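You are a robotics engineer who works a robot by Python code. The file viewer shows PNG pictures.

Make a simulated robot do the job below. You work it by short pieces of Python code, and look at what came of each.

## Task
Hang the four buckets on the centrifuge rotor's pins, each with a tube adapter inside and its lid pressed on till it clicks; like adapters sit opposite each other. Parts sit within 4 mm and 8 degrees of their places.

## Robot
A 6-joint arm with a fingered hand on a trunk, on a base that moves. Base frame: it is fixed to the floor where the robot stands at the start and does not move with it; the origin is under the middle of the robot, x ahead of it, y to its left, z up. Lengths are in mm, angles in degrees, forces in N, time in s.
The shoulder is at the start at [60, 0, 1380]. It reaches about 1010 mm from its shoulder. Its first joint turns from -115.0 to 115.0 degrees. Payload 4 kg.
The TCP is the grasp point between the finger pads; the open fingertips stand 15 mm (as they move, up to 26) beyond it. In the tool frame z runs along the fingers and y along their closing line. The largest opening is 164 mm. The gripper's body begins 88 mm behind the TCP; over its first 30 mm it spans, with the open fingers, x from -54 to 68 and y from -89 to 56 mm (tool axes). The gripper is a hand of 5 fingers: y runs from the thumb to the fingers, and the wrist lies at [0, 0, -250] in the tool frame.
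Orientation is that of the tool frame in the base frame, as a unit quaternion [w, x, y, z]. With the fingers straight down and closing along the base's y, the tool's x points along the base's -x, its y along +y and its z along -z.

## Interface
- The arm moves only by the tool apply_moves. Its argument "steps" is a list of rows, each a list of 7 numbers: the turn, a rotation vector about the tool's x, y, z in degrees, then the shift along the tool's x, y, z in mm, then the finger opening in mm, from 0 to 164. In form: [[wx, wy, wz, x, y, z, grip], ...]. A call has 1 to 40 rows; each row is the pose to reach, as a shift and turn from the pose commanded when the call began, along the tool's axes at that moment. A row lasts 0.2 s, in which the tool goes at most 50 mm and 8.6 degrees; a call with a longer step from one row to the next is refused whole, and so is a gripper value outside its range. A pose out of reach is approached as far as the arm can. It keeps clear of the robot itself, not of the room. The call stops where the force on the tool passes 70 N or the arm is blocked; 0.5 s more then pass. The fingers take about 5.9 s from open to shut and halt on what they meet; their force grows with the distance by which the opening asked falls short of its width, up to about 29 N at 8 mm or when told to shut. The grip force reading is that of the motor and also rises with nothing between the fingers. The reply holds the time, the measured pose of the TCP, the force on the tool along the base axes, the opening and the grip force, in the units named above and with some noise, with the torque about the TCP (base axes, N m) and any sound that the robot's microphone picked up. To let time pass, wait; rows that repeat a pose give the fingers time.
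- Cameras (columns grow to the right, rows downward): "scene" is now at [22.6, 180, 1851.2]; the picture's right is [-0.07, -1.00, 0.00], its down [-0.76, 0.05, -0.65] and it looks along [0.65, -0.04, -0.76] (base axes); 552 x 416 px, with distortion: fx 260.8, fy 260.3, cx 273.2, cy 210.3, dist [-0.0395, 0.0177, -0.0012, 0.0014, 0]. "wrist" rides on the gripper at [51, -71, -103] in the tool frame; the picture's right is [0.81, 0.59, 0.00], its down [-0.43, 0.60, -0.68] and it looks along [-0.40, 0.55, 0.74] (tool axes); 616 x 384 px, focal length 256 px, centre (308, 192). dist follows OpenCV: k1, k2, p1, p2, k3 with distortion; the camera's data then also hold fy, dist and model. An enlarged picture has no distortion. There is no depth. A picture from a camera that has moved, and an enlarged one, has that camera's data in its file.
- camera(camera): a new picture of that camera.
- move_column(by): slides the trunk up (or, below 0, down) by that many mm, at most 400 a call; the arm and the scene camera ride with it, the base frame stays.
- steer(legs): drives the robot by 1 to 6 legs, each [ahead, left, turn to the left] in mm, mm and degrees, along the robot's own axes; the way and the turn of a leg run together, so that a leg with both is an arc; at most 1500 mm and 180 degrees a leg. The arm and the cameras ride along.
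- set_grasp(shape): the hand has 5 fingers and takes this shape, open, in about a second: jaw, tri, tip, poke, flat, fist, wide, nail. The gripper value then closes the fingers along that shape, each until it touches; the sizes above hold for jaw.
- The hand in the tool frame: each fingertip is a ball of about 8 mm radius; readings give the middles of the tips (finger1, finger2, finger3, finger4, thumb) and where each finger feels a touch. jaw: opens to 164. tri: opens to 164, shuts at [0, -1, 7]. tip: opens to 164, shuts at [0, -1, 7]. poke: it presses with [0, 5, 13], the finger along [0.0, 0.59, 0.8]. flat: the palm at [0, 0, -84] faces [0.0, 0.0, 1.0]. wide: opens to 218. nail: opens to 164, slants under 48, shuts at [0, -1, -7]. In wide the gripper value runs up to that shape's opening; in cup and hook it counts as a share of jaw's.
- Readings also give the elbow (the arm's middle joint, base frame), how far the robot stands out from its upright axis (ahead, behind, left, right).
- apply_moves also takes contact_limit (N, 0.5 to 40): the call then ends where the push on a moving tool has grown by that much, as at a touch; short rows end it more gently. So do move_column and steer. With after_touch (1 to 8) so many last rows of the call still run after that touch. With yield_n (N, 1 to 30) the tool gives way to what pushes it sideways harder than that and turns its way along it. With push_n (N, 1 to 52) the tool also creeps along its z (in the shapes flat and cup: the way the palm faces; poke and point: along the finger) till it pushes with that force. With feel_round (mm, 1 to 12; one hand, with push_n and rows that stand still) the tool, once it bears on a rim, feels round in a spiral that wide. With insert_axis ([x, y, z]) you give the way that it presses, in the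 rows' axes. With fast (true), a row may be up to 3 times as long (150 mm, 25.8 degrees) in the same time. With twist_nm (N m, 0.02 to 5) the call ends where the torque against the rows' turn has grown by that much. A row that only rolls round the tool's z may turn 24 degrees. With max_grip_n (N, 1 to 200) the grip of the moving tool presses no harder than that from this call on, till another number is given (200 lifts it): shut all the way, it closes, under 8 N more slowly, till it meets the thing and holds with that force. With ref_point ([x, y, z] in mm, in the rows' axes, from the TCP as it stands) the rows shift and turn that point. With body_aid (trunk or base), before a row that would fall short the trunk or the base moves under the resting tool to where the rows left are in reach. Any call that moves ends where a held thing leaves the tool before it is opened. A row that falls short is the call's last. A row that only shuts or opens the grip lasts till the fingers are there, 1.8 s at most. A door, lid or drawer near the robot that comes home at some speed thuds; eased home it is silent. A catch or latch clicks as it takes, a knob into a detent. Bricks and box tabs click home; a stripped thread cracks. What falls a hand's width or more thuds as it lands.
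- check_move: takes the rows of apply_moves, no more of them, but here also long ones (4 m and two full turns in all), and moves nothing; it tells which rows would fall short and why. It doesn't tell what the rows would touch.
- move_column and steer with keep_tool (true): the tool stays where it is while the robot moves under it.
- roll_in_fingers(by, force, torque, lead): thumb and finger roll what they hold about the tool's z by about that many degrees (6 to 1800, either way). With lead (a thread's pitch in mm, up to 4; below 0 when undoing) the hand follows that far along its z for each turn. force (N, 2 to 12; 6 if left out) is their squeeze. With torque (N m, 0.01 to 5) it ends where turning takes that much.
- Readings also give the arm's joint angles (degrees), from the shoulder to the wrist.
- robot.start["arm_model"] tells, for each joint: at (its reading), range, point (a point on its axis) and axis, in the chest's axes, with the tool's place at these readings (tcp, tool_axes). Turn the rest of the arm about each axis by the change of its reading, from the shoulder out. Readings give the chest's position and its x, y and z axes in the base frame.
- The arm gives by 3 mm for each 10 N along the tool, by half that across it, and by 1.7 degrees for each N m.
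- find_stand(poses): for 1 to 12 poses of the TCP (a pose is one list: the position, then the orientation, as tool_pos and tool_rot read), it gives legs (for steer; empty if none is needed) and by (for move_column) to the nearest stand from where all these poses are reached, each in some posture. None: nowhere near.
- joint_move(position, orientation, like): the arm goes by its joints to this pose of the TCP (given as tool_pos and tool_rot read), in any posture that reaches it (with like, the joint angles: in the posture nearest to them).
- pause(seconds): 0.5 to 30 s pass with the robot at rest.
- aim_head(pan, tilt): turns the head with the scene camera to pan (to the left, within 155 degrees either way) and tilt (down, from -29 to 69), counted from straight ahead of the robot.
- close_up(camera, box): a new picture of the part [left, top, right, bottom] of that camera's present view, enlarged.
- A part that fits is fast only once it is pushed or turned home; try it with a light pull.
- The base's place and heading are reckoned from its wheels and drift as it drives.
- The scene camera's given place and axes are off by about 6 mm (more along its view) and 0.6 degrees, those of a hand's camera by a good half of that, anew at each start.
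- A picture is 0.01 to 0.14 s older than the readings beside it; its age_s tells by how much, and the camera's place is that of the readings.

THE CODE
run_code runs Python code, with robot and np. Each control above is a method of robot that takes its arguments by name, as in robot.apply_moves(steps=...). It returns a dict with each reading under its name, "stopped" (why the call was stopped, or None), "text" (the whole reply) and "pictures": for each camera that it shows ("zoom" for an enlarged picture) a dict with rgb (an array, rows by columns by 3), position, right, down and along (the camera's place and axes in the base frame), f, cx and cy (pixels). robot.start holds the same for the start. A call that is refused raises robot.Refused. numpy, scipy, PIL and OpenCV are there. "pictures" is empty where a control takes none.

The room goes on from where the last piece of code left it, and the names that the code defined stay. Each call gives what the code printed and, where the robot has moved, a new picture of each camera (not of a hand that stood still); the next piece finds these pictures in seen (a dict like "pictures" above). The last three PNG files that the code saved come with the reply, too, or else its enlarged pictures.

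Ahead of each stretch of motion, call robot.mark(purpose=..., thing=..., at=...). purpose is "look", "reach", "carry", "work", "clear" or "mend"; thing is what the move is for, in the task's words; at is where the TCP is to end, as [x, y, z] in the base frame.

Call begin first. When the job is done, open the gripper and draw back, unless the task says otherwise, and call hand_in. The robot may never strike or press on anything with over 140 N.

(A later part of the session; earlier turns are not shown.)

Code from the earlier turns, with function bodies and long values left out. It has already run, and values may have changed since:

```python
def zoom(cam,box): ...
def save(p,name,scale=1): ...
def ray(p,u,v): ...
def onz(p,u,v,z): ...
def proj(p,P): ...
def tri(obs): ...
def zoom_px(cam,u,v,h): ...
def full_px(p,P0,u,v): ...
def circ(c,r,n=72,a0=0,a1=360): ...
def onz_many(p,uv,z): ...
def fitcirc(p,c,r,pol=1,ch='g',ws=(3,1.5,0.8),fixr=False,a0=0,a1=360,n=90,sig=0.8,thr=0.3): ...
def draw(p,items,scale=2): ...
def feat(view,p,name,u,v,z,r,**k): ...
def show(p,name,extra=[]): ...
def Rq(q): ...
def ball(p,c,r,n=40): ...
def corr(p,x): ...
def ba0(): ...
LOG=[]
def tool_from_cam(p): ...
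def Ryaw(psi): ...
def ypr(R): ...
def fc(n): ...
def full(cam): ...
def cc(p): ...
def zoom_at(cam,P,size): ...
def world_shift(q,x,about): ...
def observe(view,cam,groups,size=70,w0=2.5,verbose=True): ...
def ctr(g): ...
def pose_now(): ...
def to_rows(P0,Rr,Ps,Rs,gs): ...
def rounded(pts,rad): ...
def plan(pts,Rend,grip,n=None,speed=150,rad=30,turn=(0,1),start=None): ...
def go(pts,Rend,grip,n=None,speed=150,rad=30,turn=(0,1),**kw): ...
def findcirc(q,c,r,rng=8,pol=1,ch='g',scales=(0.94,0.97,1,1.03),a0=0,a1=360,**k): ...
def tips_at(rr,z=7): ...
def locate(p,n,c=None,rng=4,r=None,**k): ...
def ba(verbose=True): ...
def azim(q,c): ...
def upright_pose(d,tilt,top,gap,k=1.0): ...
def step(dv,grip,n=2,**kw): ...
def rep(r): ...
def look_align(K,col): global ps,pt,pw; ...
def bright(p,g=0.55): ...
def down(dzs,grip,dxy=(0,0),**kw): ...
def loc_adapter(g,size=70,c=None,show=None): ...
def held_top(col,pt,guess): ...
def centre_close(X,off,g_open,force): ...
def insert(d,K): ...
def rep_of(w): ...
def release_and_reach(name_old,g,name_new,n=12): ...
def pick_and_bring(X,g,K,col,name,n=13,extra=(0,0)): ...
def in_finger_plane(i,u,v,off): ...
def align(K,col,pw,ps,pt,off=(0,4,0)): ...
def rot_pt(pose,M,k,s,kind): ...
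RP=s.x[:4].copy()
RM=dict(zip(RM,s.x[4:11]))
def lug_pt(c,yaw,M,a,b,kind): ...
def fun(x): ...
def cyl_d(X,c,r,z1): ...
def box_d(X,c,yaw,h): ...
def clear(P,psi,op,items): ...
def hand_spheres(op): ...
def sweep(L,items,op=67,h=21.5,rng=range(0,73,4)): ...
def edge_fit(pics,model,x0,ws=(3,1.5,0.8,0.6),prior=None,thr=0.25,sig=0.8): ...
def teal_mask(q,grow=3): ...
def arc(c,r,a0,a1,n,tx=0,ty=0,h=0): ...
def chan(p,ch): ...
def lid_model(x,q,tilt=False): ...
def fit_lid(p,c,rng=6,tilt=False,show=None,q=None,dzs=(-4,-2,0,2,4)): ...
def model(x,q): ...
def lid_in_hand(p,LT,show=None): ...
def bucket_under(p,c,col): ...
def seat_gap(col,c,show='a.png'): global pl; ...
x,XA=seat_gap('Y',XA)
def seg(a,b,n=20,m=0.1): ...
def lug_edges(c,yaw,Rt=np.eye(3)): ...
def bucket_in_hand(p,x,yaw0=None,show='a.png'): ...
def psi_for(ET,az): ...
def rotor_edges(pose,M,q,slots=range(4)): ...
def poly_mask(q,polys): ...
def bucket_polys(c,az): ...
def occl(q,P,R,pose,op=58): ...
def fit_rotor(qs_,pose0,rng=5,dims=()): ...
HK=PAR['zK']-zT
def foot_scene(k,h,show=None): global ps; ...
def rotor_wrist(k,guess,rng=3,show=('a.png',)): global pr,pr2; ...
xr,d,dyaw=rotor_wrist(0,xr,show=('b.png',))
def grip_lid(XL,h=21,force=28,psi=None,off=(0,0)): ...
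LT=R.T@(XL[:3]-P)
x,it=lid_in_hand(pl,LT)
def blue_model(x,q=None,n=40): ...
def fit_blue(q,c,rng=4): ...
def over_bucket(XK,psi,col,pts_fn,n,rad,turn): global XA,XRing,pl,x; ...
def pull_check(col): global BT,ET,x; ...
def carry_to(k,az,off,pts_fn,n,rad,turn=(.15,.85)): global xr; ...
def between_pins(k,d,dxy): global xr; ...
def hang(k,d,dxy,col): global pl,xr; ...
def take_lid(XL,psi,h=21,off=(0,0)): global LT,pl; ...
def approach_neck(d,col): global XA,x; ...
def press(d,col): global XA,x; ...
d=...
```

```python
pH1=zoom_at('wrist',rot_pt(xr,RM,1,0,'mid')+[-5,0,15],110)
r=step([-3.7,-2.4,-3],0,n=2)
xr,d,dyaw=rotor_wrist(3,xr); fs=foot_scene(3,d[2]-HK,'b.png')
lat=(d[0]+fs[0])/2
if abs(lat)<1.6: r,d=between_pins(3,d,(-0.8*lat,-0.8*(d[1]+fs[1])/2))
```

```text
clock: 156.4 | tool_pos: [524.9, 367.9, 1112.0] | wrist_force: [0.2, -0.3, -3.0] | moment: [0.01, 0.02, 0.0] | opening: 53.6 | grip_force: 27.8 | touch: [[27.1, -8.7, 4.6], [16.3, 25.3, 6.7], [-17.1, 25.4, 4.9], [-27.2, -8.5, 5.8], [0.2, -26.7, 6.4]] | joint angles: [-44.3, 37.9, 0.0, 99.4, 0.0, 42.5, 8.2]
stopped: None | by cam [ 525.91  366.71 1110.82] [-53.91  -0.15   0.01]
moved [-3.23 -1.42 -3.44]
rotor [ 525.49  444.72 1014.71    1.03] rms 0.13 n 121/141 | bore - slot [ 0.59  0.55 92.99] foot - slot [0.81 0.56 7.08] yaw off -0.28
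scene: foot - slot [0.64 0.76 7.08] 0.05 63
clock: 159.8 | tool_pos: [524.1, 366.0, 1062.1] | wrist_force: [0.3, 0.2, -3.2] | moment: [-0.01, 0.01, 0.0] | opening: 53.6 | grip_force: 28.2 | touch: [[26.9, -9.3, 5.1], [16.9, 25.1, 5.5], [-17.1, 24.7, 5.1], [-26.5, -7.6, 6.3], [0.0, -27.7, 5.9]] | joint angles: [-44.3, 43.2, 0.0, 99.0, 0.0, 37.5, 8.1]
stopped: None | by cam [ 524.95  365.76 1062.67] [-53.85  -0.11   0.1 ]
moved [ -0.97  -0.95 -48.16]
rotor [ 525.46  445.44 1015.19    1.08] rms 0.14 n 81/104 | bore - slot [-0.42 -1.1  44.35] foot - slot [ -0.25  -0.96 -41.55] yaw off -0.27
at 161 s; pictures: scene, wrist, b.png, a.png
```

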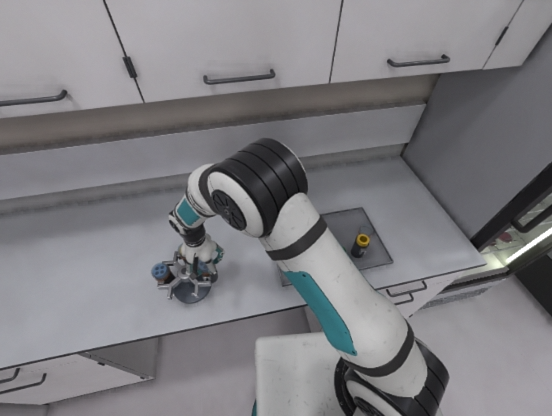

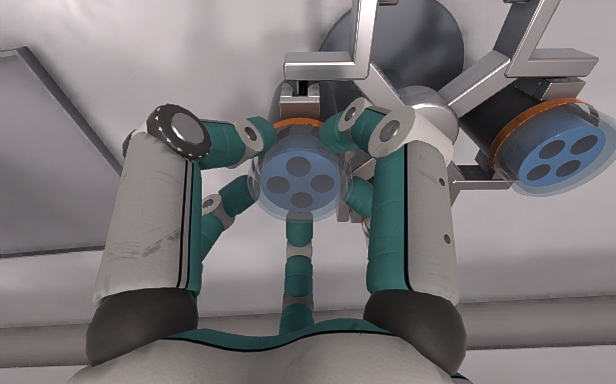

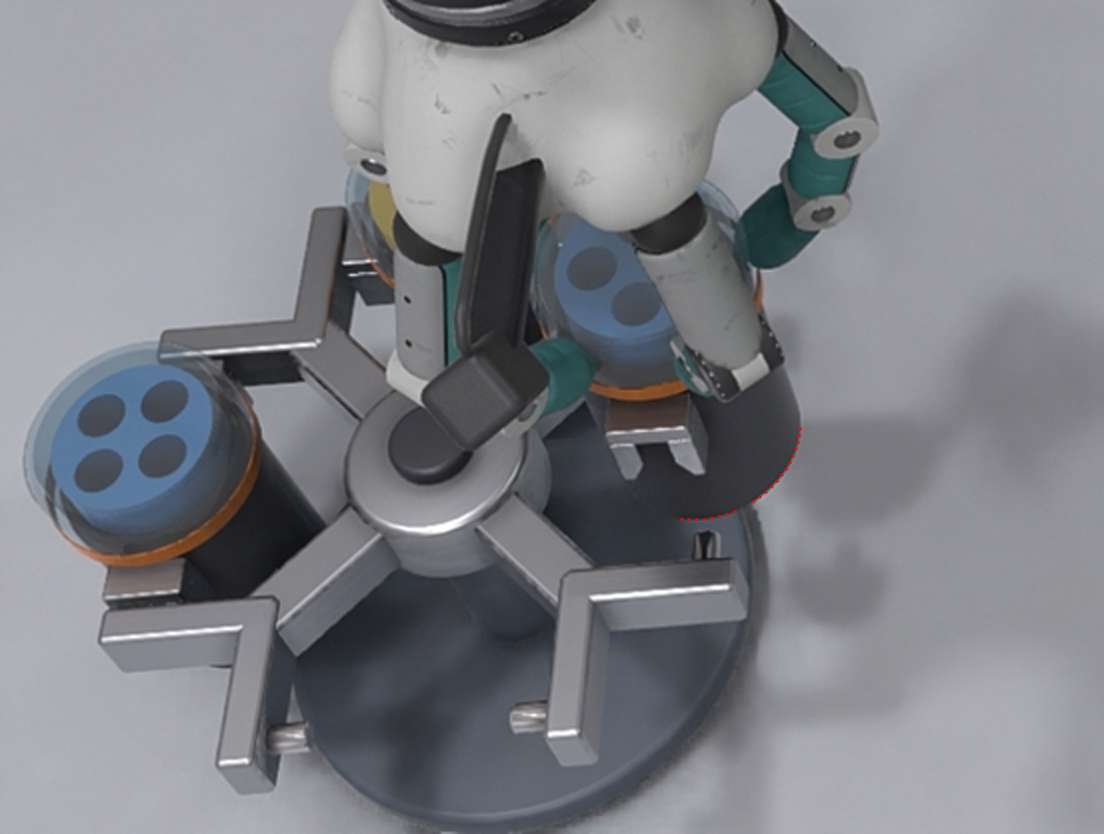

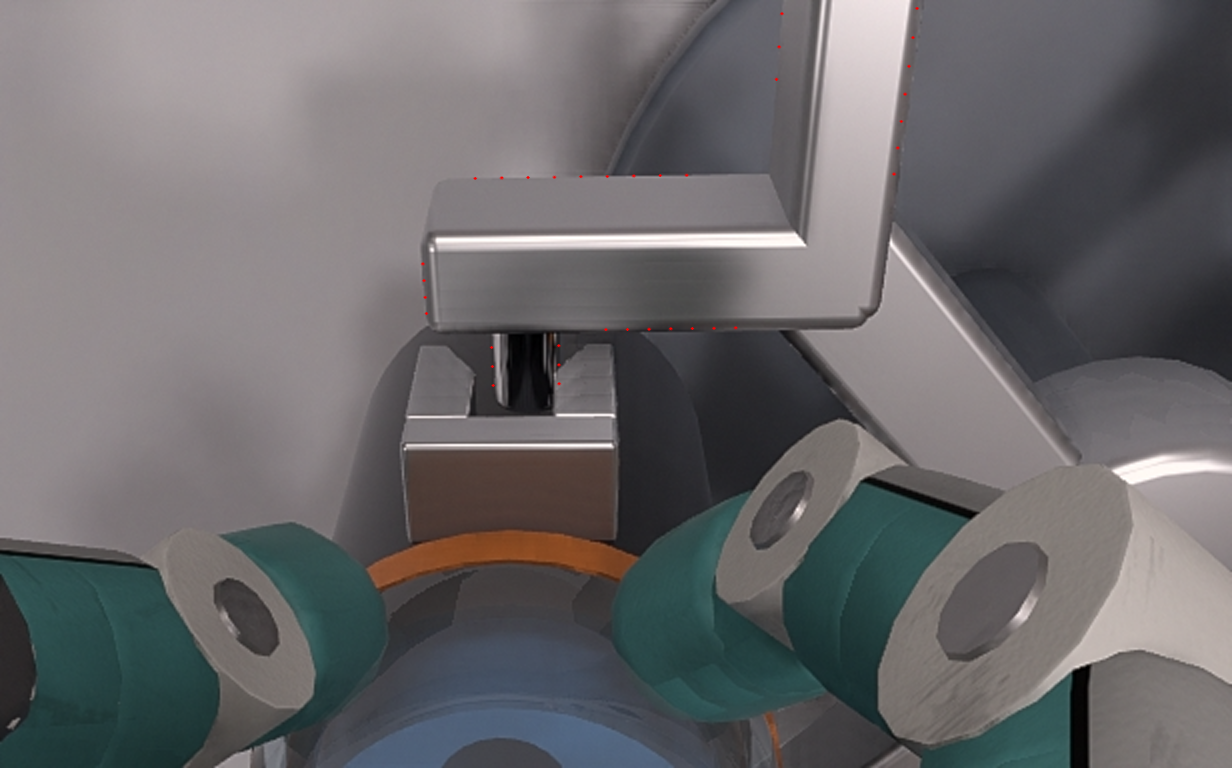

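```python
ok=hang(3,d,(0.1,0.9),'B')
```

```text
clock: 163.2 | tool_pos: [524.6, 367.2, 1042.0] | wrist_force: [-0.2, -0.7, -1.6] | moment: [-0.02, 0.02, 0.01] | opening: 53.6 | grip_force: 28.5 | touch: [[27.1, -8.0, 4.8], [16.7, 25.4, 6.5], [-17.8, 25.1, 5.1], [-26.8, -8.1, 4.8], [-0.1, -27.2, 6.4]] | joint angles: [-44.4, 45.9, 0.0, 97.9, 0.0, 35.9, 8.2] | stopped in row 10: the force on the tool changed by as much as was asked; the commanded pose now lies on the row's line, as far along as the tool got
stopped: stopped in row 10: the force on the tool changed by as much as was asked; the commanded pose now lies on the row's line, as far along as the tool got | by cam [ 527.2   367.31 1041.61] [-53.82  -0.14  -0.01]
moved [  2.25   1.55 -21.15]
rotor [ 527.23  444.43 1015.03    1.08] rms 0.08 n 84/106 | bore - slot [ 0.07  1.54 23.46] foot - slot [  0.28   1.52 -62.45] yaw off -0.25
clock: 169.3 | tool_pos: [524.7, 367.4, 1041.8] | wrist_force: [-0.3, 0.2, -0.6] | mean force: [-0.21, -0.46, 0.3] | moment: [0.0, -0.02, 0.0] | opening: 70.6 | grip_force: 0.0 | joint angles: [-44.4, 46.0, 0.0, 97.9, 0.0, 35.9, 8.3]
stopped: None | by cam [ 527.27  367.56 1041.37] [-53.85  -0.18   0.04]
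rotor [ 527.24  444.33 1015.13    1.08] rms 0.06 n 77/83 | bore - slot [ 0.14  1.8  23.12] foot - slot [  0.41   1.87 -62.78] yaw off -0.27
adapter top - slot [ 0.72  1.92 35.78]
at 169 s; pictures: scene, wrist, a.png
```

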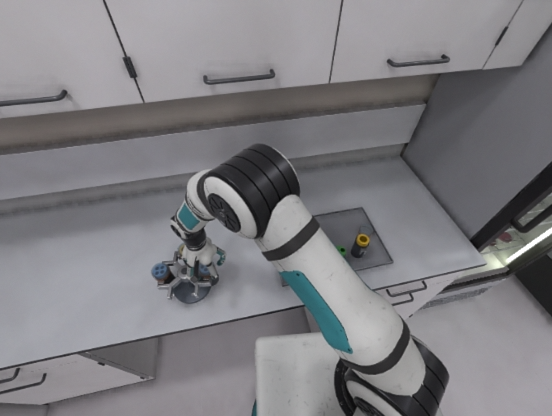

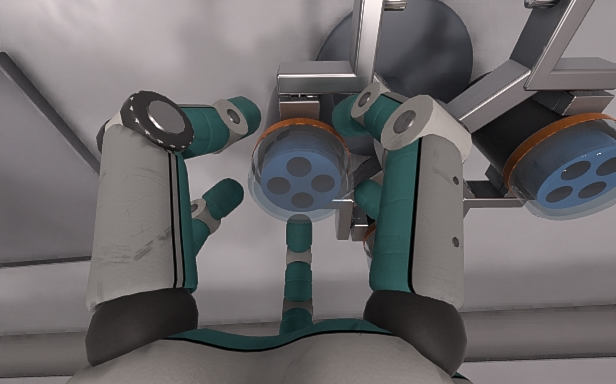

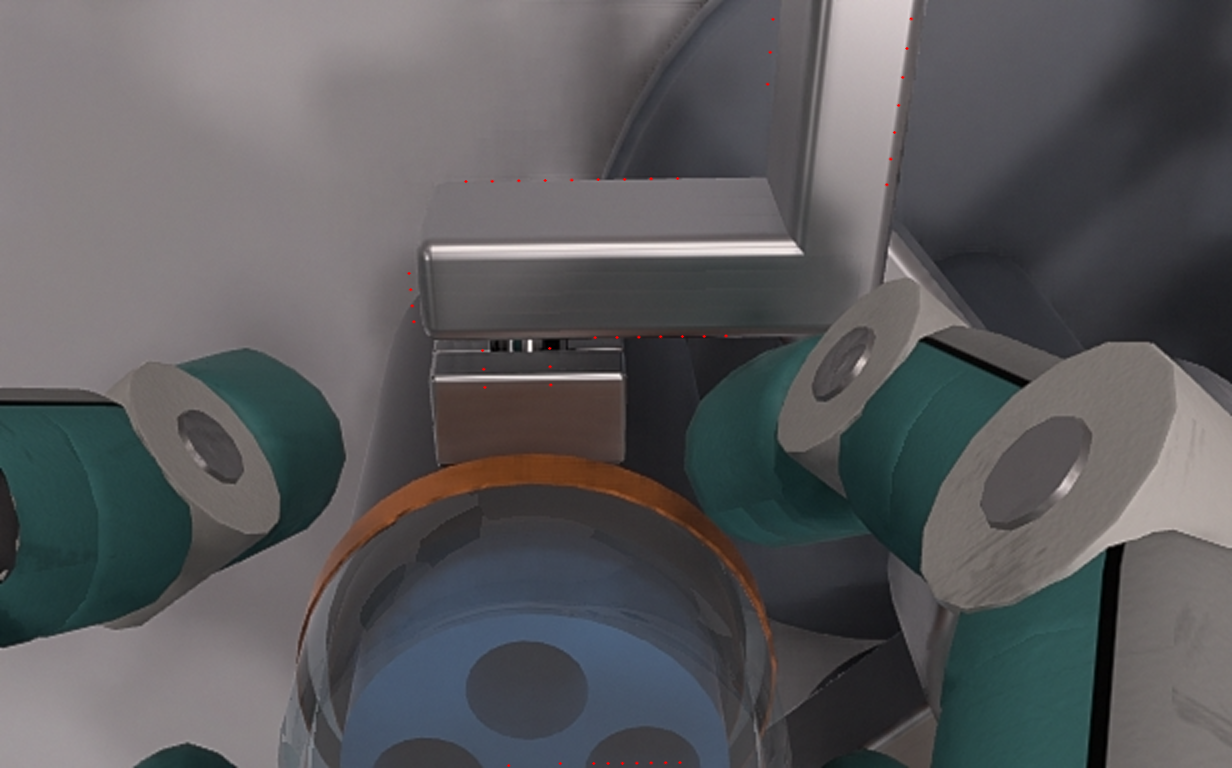

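```python
P,R=pose_now(); tgt=np.array([717.8,-276.5,951.])
robot.mark(purpose='reach',thing='lid',at=[717.8,-276.5,928.])
r=go([P+[0,0,65],np.r_[tgt[:2],1085.],tgt],Ryaw(-28),68,n=22,rad=[35,80],turn=(.1,.7))
pl=zoom_at('wrist',[718,-276.5,912],100); XL=fit_lid(pl,[718,-276.5,907],show='a.png')
ps=zoom_at('scene',RP[:3],220); save(ps,'b.png',2)
```

```text
clock: 175.8 | tool_pos: [714.0, -277.3, 952.4] | wrist_force: [-0.2, -0.6, -0.8] | moment: [0.02, 0.01, 0.04] | opening: 67.6 | grip_force: 0.1 | joint angles: [23.6, 67.1, 0.0, 71.5, -0.2, 41.4, -85.2]
stopped: None | by cam [ 716.74 -276.69  952.08] [-28.34   0.04  -0.09]
rows 27 miss [-1.06 -0.19  1.08]
lid [ 720.06 -277.18  907.27] minus TCP [  3.33  -0.41 -44.82] rms 0.07 n 142/143
at 176 s; pictures: scene, wrist, a.png, b.png
```

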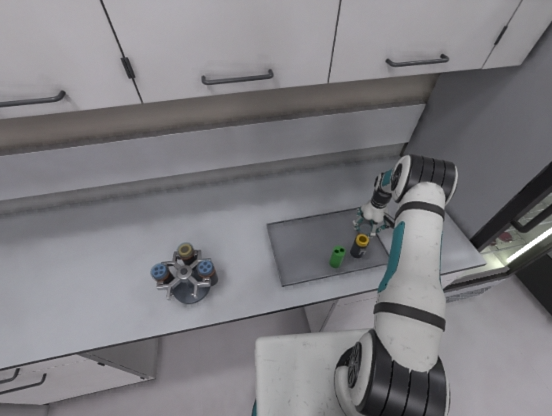

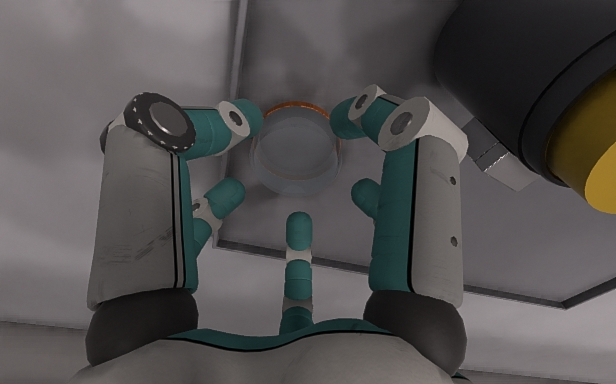

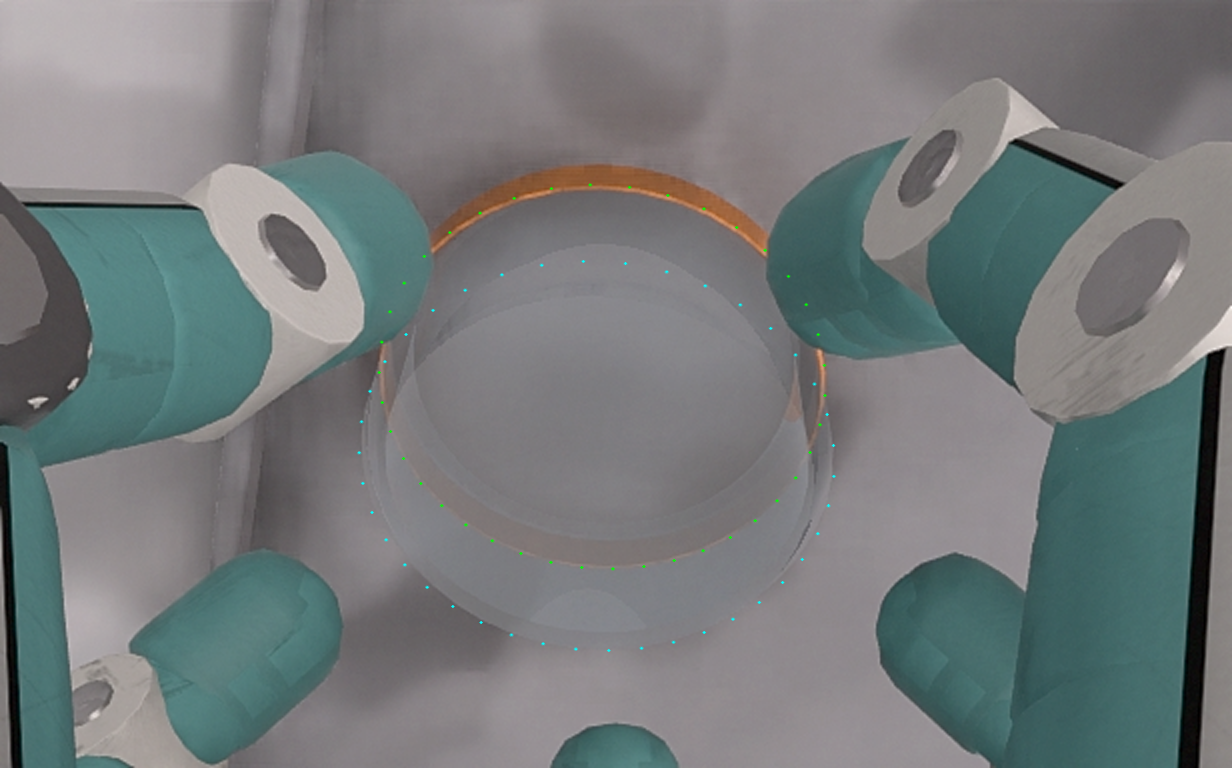

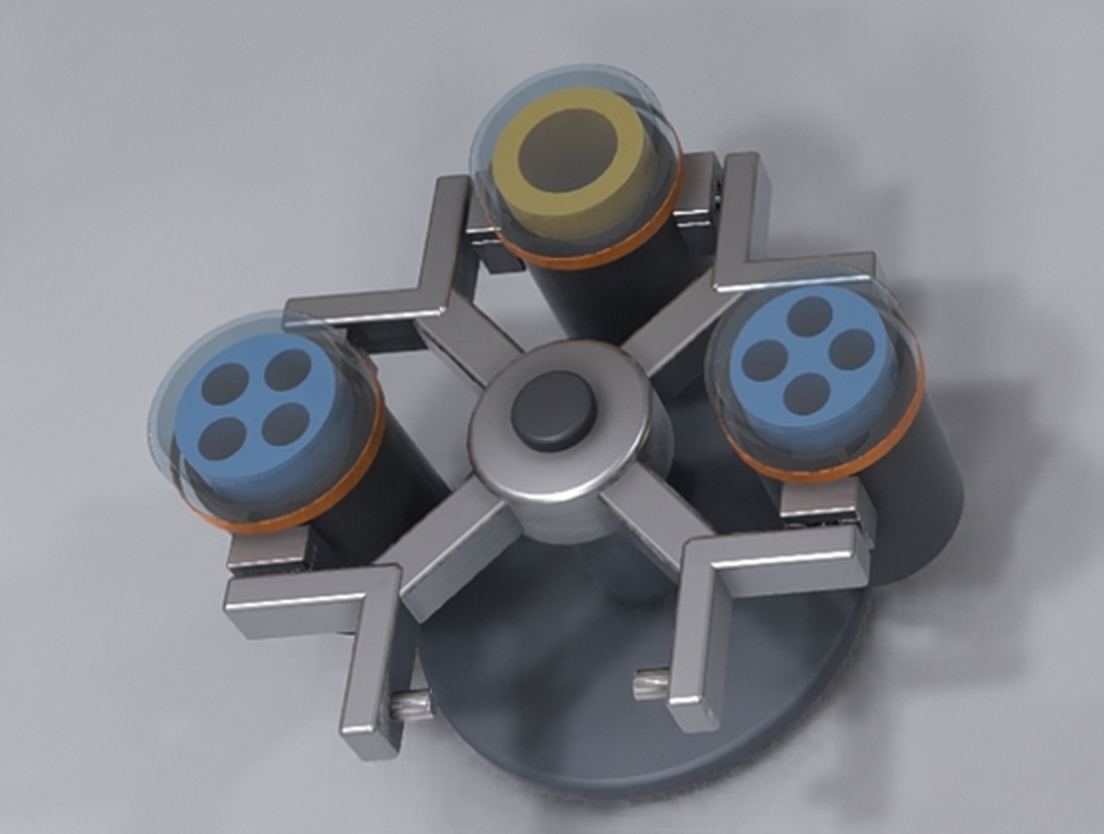

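```python
def take_lid(XL,psi,h=21,off=(0,0)):
    global LT,pl
    r=grip_lid(XL,h=h,psi=psi,off=off)
    P,R=pose_now(); pl=zoom_at('wrist',XL[:3]+[0,0,8],90); X=fit_lid(pl,XL[:3],tilt=True,rng=3); LT=R.T@(X[:3]-P)
    x,it=lid_in_hand(pl,LT); save(draw(bright(pl,.75),it),'b.png')
    return 52<r['opening']<61 and r['grip_force']>20 and np.abs(x[3:]).max()<2
assert take_lid(XL,-28.3,h=21.8,off=(-0.6,0))
XK4=np.array([618.8,-212.3])
d=over_bucket(XK4,-57,'Y',lambda P,t:[np.r_[P[:2],1060],t+[0,0,26],t],15,[28,24],(.46,.95))
```

```text
clock: 178.7 | tool_pos: [717.2, -277.3, 928.2] | wrist_force: [-0.9, 0.7, -0.2] | moment: [0.02, -0.04, 0.01] | opening: 52.7 | grip_force: 28.2 | touch: [[27.3, -9.4, 6.1], [16.7, 23.8, 6.3], [-16.8, 23.6, 5.6], [-27.5, -9.3, 5.5], [0.3, -28.0, 5.3]] | joint angles: [23.6, 70.5, 0.0, 68.7, -0.2, 40.8, -85.2]
stopped: None | by cam [ 717.66 -278.91  928.19] [-28.35   0.03  -0.09]
lid [ 717.85 -278.17  907.1     0.02    0.21] minus TCP [  0.19   0.73 -21.09] rms 0.11 n 120/126
lid in hand [ 0.31  0.64 20.82] tilt [-0.1   0.36] tool tilt [-0.09  0.03] rms 0.08 n 193/195
clock: 182.2 | tool_pos: [619.0, -212.2, 1034.9] | wrist_force: [0.5, 0.3, -1.1] | moment: [-0.01, 0.0, -0.02] | opening: 52.6 | grip_force: 27.5 | touch: [[26.9, -9.6, 6.2], [16.9, 24.3, 6.6], [-17.5, 23.6, 6.0], [-26.6, -9.4, 6.0], [-1.3, -28.2, 6.5]] | joint angles: [21.5, 44.1, 0.0, 103.5, 0.3, 32.5, -55.2]
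stopped: None | by cam [ 619.25 -212.06 1035.07] [-56.48   0.01   0.15]
rows 15 miss [1.   0.82 0.68]
lid in hand [ 0.21  0.61 21.11] tilt [0.23 0.2 ] tool tilt [0.16 0.02] rms 0.11 n 188/193
adapter top [ 619.8  -212.79 1008.98] -TCP [  0.66  -0.76 -26.08] 0.04 ring-adapter [-0.54 -0.36] 0.04 89
lid - seat [ 0.41  1.76 25.7 ] [ 0.25  1.69 25.67]
at 182 s; pictures: scene, wrist, b.png, a.png
```

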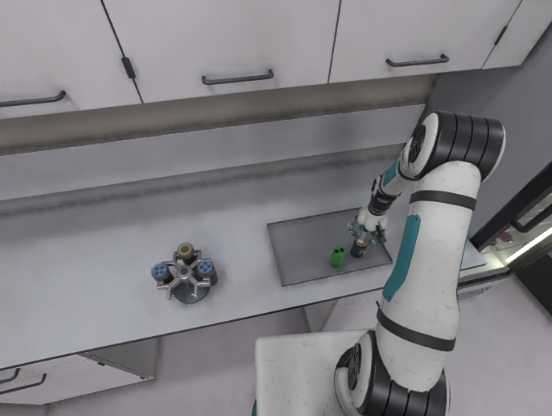

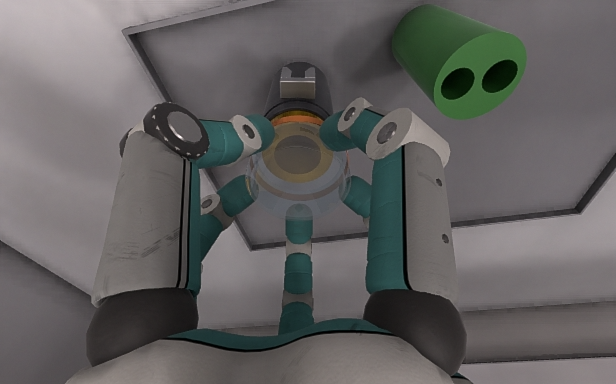

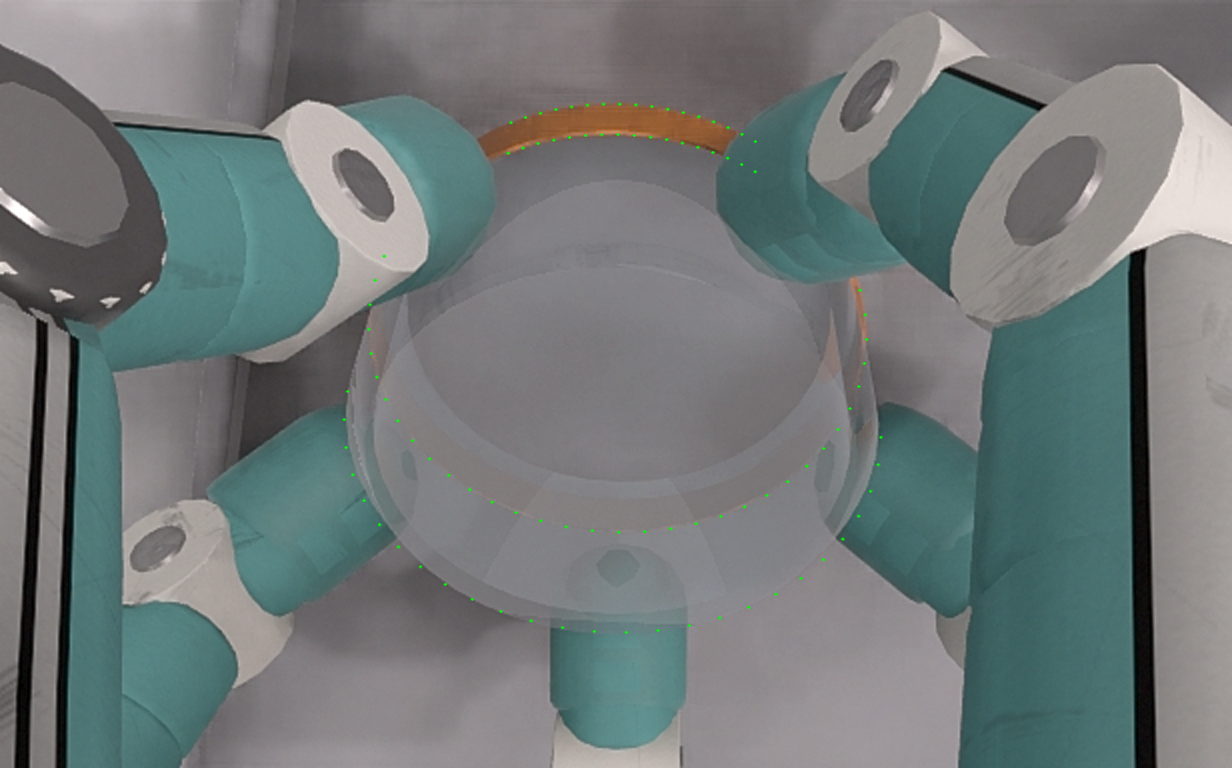

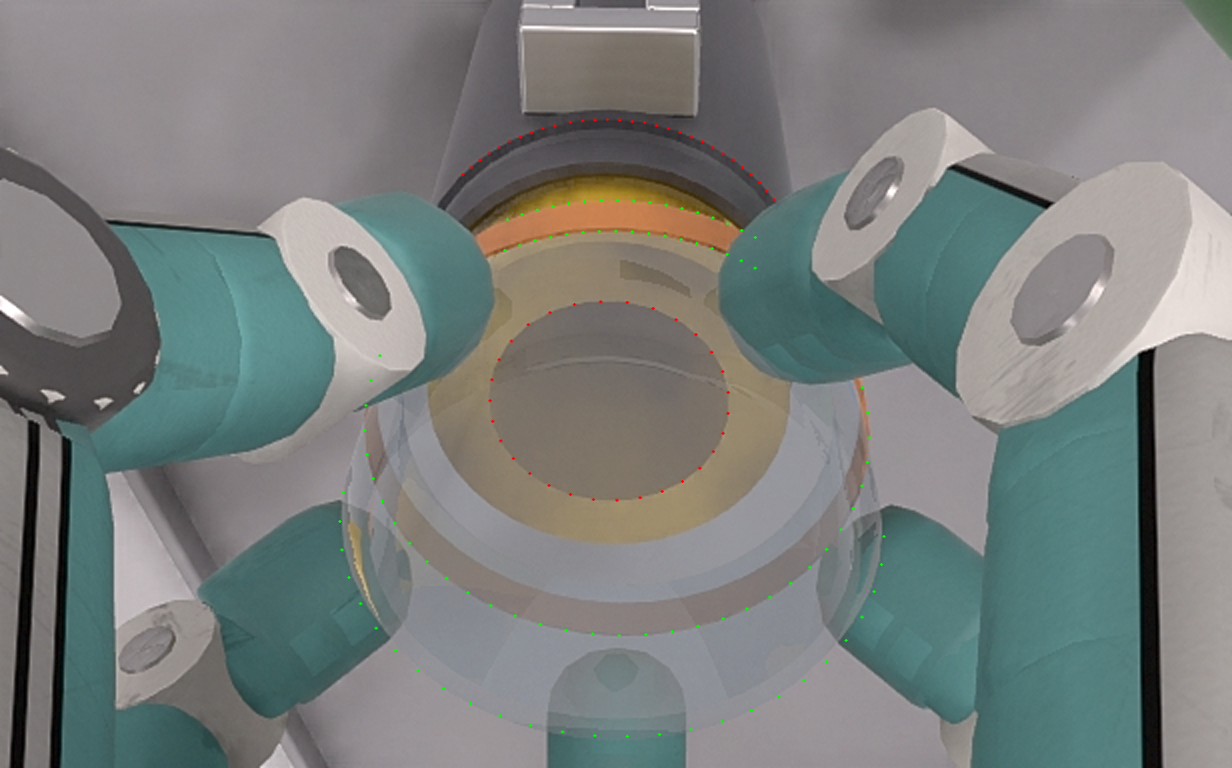

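```python
d=approach_neck(d,'Y')
if np.linalg.norm(d[:2])<1.3: r=press(d,'Y')
```

```text
clock: 183.5 | tool_pos: [617.3, -213.1, 1021.9] | wrist_force: [-0.1, -0.5, -0.3] | moment: [0.03, -0.02, 0.02] | opening: 52.7 | grip_force: 27.9 | touch: [[27.1, -9.5, 6.0], [17.1, 24.3, 6.3], [-17.3, 23.6, 6.5], [-27.1, -8.7, 6.3], [-1.3, -28.8, 6.5]] | joint angles: [21.7, 45.9, 0.0, 102.8, 0.3, 31.4, -55.5]
stopped: None | by cam [ 618.47 -213.76 1021.21] [-56.46   0.06   0.08]
moved [ -0.66  -1.73 -13.85]
lid in hand [ 0.27  0.53 20.89] tilt [0.22 0.16] tool tilt [0.07 0.05] rms 0.08 n 206/208
adapter top [ 619.69 -212.4  1008.75] lid bottom - seat [-0.92 -0.72 12.38]
now [-0.39 -0.35 12.38]
clock: 187.4 | tool_pos: [617.9, -212.6, 1010.6] | wrist_force: [-0.4, 0.1, 0.9] | moment: [-0.04, 0.02, 0.01] | opening: 52.7 | grip_force: 28.4 | touch: [[27.1, -9.6, 5.7], [16.9, 24.0, 5.8], [-17.2, 22.2, 6.2], [-26.5, -9.2, 5.9], [-1.2, -28.8, 6.1]] | joint angles: [21.6, 47.4, 0.0, 102.3, 0.2, 30.4, -55.2] | heard: snap | stopped in row 14: the force on the tool changed by as much as was asked; the commanded pose now lies on the row's line, as far along as the tool got
stopped: stopped in row 14: the force on the tool changed by as much as was asked; the commanded pose now lies on the row's line, as far along as the tool got | by cam [ 619.02 -213.11 1009.55] [-56.52   0.03   0.1 ]
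moved [  0.53   0.56 -11.77]
lid in hand [ 0.26  0.48 20.78] tilt [-0.22 -0.15] tool tilt [0.1  0.03] rms 0.08 n 150/153
adapter top [ 620.08 -212.17 1008.4 ] lid bottom - seat [-0.82 -0.33  1.17]
at 188 s; pictures: scene, wrist, a.png
```

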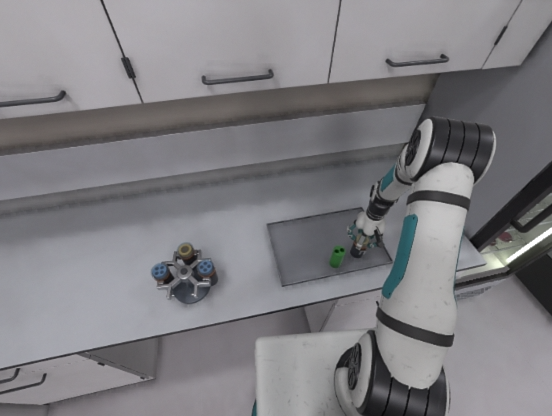

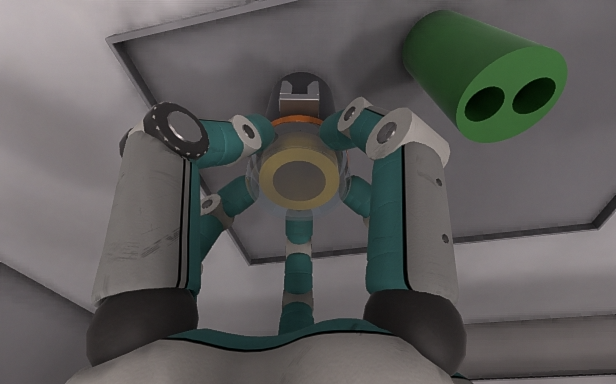

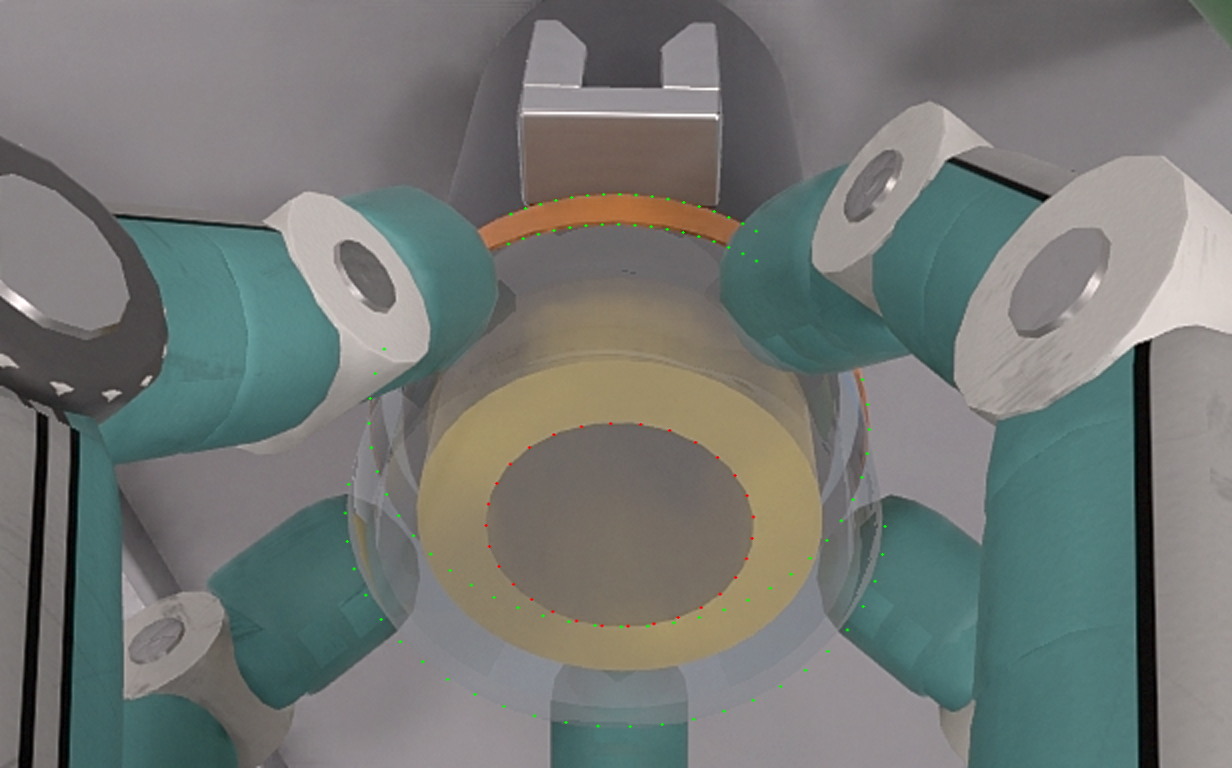

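```python
assert pull_check('Y')
d,dyaw=carry_to(2,270,[-2.5,-2.3,0.3],lambda P,t:[np.r_[P[:2],1172],np.r_[t[:2],1172],t],28,[75,35],turn=(.2,.88))
```

```text
clock: 188.9 | tool_pos: [618.8, -212.5, 1020.0] | wrist_force: [0.3, -0.7, -3.1] | moment: [0.0, 0.03, -0.01] | opening: 52.7 | grip_force: 28.1 | touch: [[26.9, -8.9, 6.2], [16.6, 23.7, 5.4], [-16.8, 23.0, 5.7], [-26.3, -8.9, 6.5], [-0.9, -29.3, 6.4]] | joint angles: [21.7, 46.0, 0.0, 102.8, 0.3, 31.2, -55.5]
stopped: None | by cam [ 618.67 -215.12 1019.48] [-56.46   0.     0.21]
moved [-0.35 -2.1   9.83]
lid in hand [ 0.27  0.54 21.05] tilt [ 0.1 -0.2] tool tilt [0.21 0.  ] rms 0.10 n 155/159
adapter top [ 619.71 -214.29 1018.11] lid bottom - seat [-0.74 -0.23  1.03]
hook yaw 176.89 dz 1.60 bore centre in tool [ 0.29  0.56 13.65] rms 0.10 n 104/112
37.69358148296919 [ 447.1   443.87 1115.65] every row is in reach
clock: 195.4 | tool_pos: [447.9, 444.7, 1115.4] | wrist_force: [0.1, 0.0, -2.5] | moment: [-0.04, -0.02, 0.0] | opening: 52.7 | grip_force: 28.0 | touch: [[26.6, -9.4, 6.2], [17.1, 24.2, 5.6], [-16.4, 24.2, 5.4], [-27.1, -9.3, 5.7], [-1.1, -29.1, 6.0]] | joint angles: [-55.7, 38.8, 0.0, 97.0, -0.3, 44.1, -71.4]
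stopped: None | by cam [ 448.4   445.2  1115.52] [37.31 -0.09 -0.18]
rows 28 miss [ 1.3   1.33 -0.13]
rotor [ 524.02  447.47 1015.03    1.09] rms 0.14 n 137/150 | bore - slot [ 0.78 -0.51 96.83] foot - slot [ 0.9  -0.81 10.92] yaw off -0.42
scene: foot - slot [ 0.19 -0.3  10.92] 0.07 86
at 196 s; pictures: scene, wrist, c.png, a.png, b.png
```

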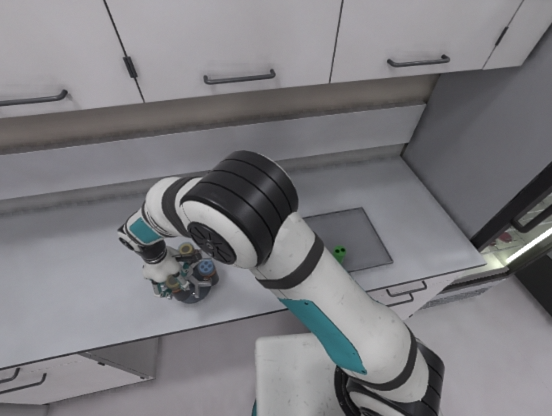

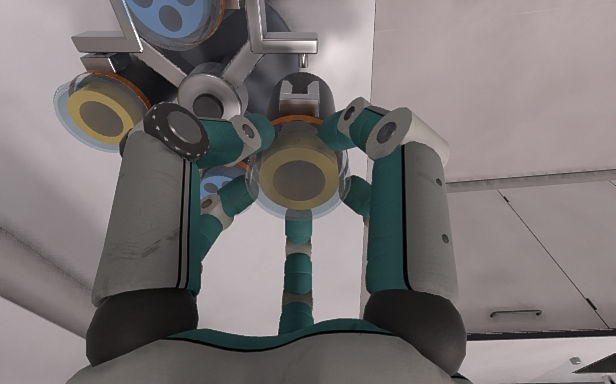

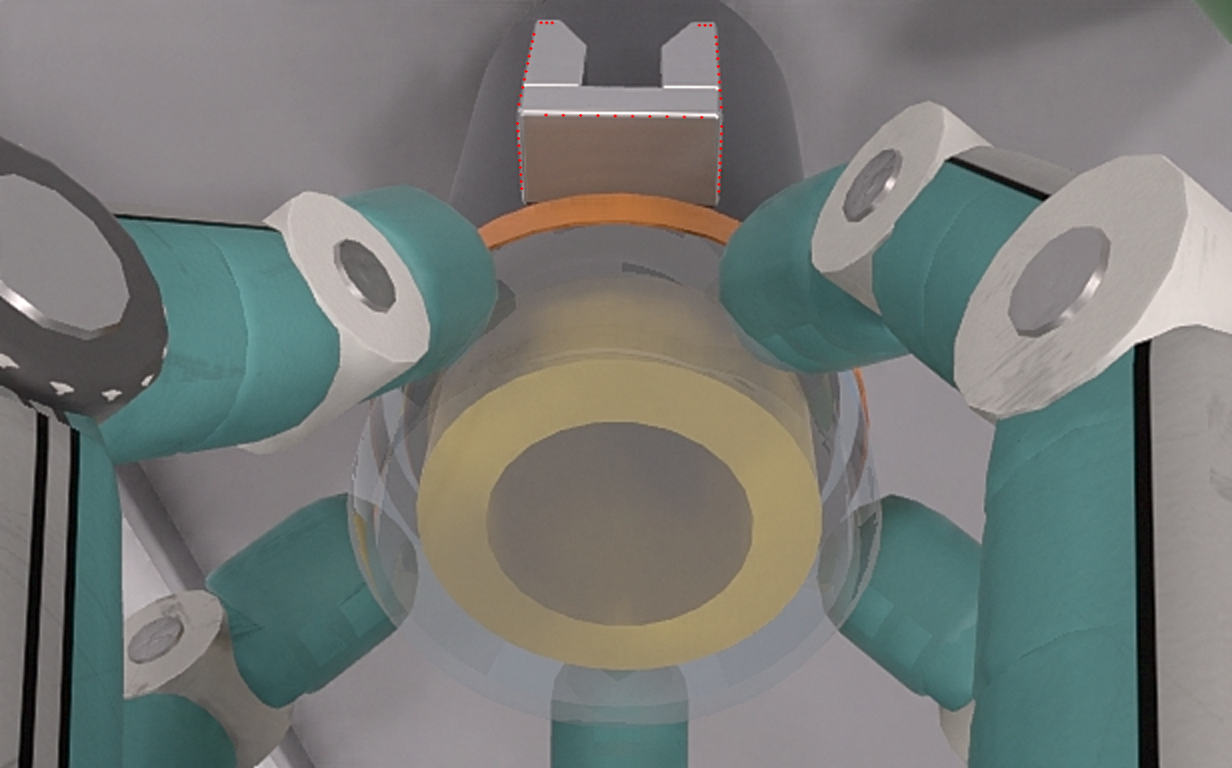

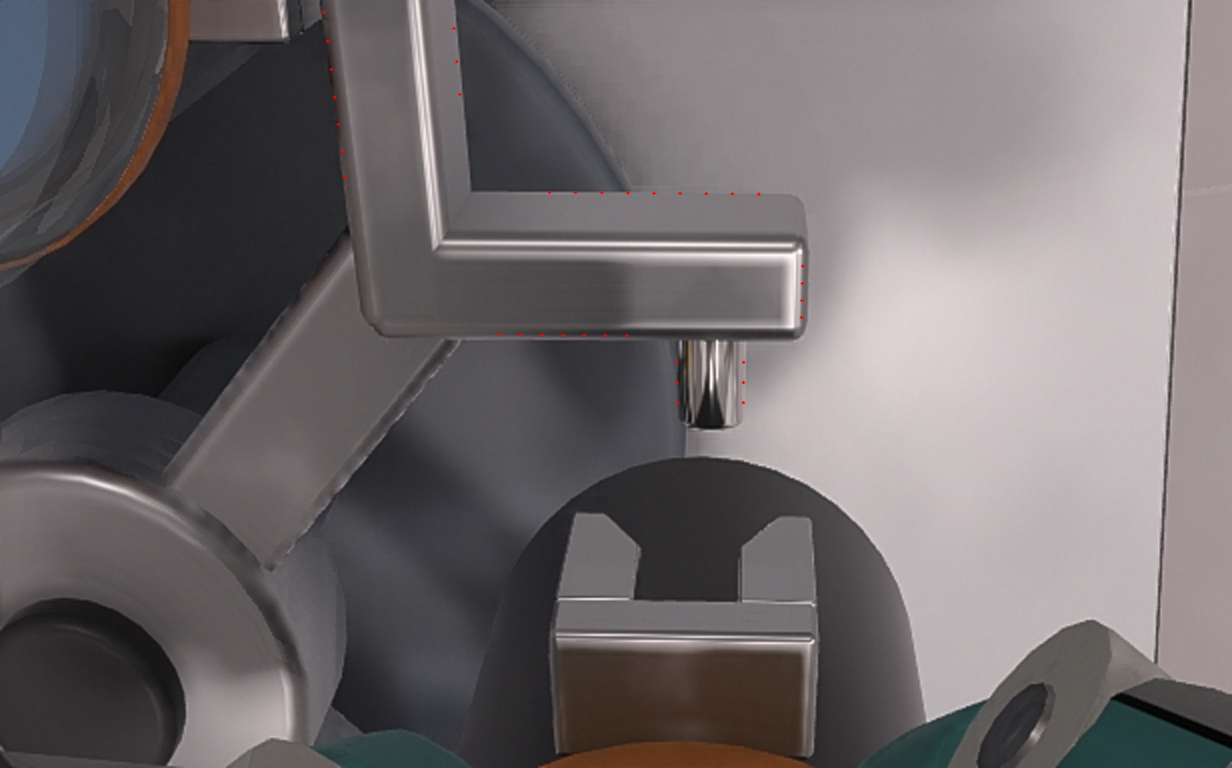

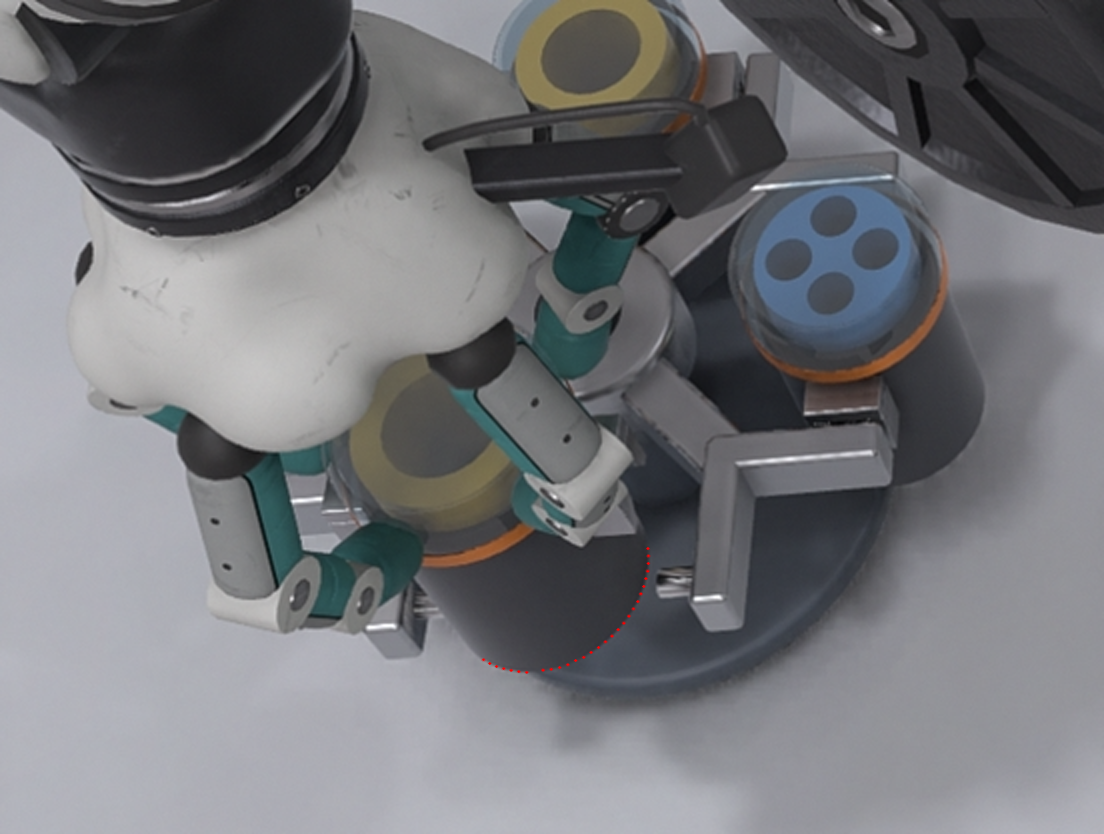

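```python
r,d=between_pins(2,d,(-0.6,0.5))
```

```text
clock: 199.0 | tool_pos: [447.8, 446.6, 1064.5] | wrist_force: [0.7, -1.1, -3.4] | moment: [0.01, -0.03, 0.03] | opening: 52.7 | grip_force: 28.1 | touch: [[26.4, -8.8, 5.3], [17.4, 22.7, 5.9], [-16.9, 22.6, 6.3], [-27.1, -9.6, 5.9], [-0.8, -28.8, 6.5]] | joint angles: [-55.8, 44.7, 0.0, 96.0, -0.4, 39.3, -71.2]
stopped: None | by cam [ 447.64  446.3  1063.55] [37.32 -0.06 -0.29]
moved [ -0.73   1.03 -51.84]
rotor [ 523.17  447.44 1016.25    1.13] rms 0.10 n 82/92 | bore - slot [ 0.98  0.41 43.79] foot - slot [  1.07   0.01 -42.11] yaw off -0.46
at 200 s; pictures: scene, wrist, a.png
```

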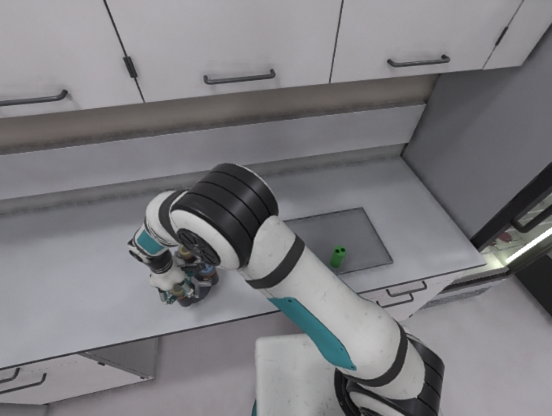

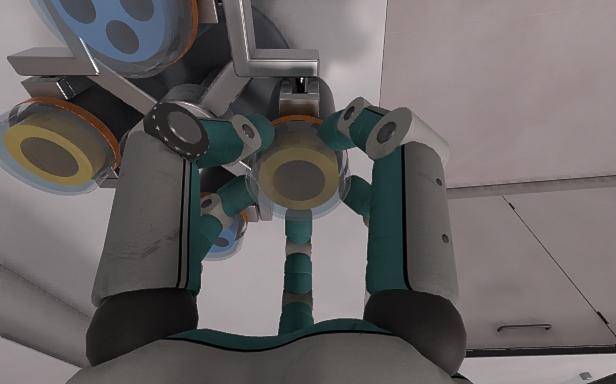

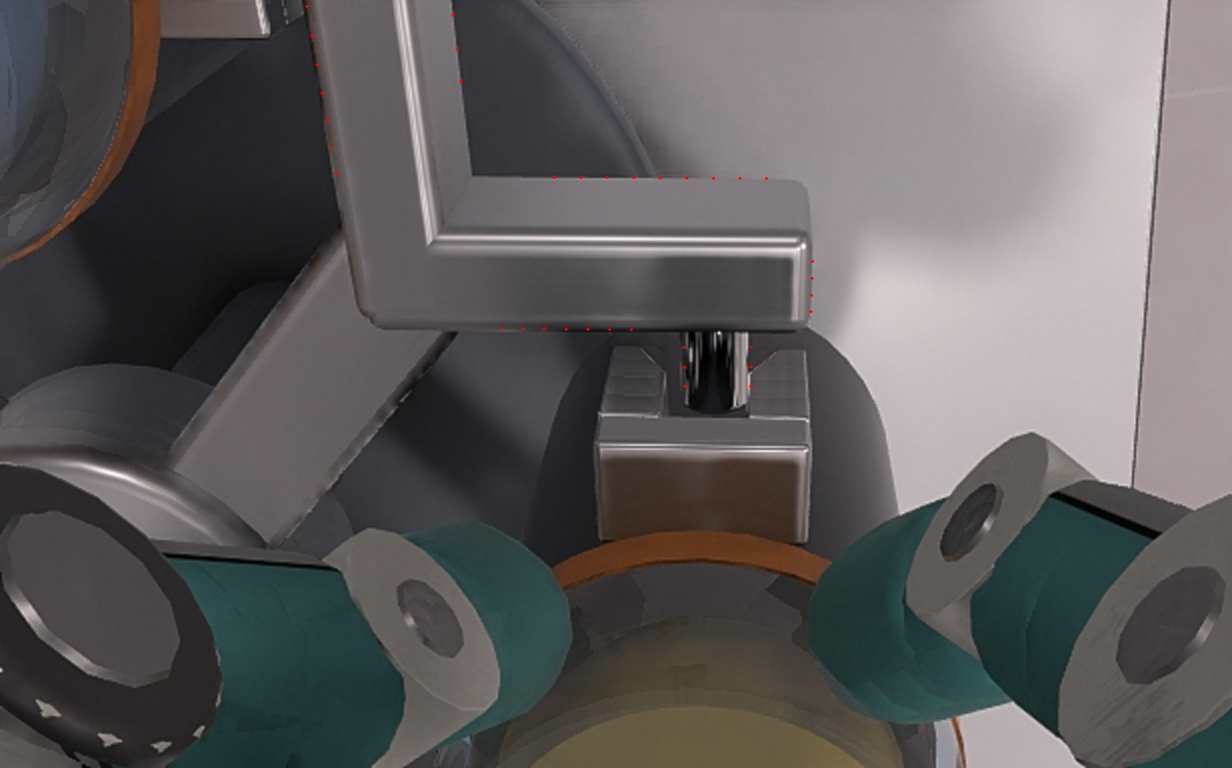

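```python
ok=hang(2,d,(-0.6,-0.3),'Y')
```

```text
clock: 202.1 | tool_pos: [446.2, 446.6, 1042.9] | wrist_force: [-0.5, -1.4, -2.9] | moment: [0.0, -0.02, 0.05] | opening: 53.0 | grip_force: 28.0 | touch: [[27.0, -9.9, 5.1], [17.2, 23.1, 6.3], [-16.5, 22.6, 6.3], [-28.1, -8.8, 5.3], [-1.0, -28.9, 5.7]] | joint angles: [-55.9, 47.1, 0.0, 95.4, -0.3, 37.5, -71.2] | stopped in row 10: the force on the tool changed by as much as was asked; the commanded pose now lies on the row's line, as far along as the tool got
stopped: stopped in row 10: the force on the tool changed by as much as was asked; the commanded pose now lies on the row's line, as far along as the tool got | by cam [ 448.38  446.73 1042.85] [37.15 -0.11 -0.17]
moved [  0.65   0.69 -20.84]
rotor [ 524.24  447.48 1016.94    0.94] rms 0.12 n 78/82 | bore - slot [ 0.57  0.75 22.25] foot - slot [  0.74   0.5  -63.65] yaw off -0.44
clock: 204.0 | tool_pos: [446.2, 446.2, 1042.8] | wrist_force: [0.6, 0.0, -0.9] | mean force: [-0.3, -0.38, 0.53] | moment: [0.02, 0.01, -0.01] | opening: 69.8 | grip_force: 0.2 | joint angles: [-55.8, 47.0, 0.0, 95.6, -0.3, 37.4, -71.2]
stopped: None | by cam [ 448.32  446.31 1042.81] [37.15 -0.12 -0.12]
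rotor [ 524.82  447.65 1015.25    0.71] rms 0.13 n 75/75 | bore - slot [-0.07 -0.14 23.91] foot - slot [  0.11  -0.33 -62.  ] yaw off -0.22
adapter top - slot [-0.25  0.67 36.35]
at 204 s; pictures: scene, wrist, a.png
```

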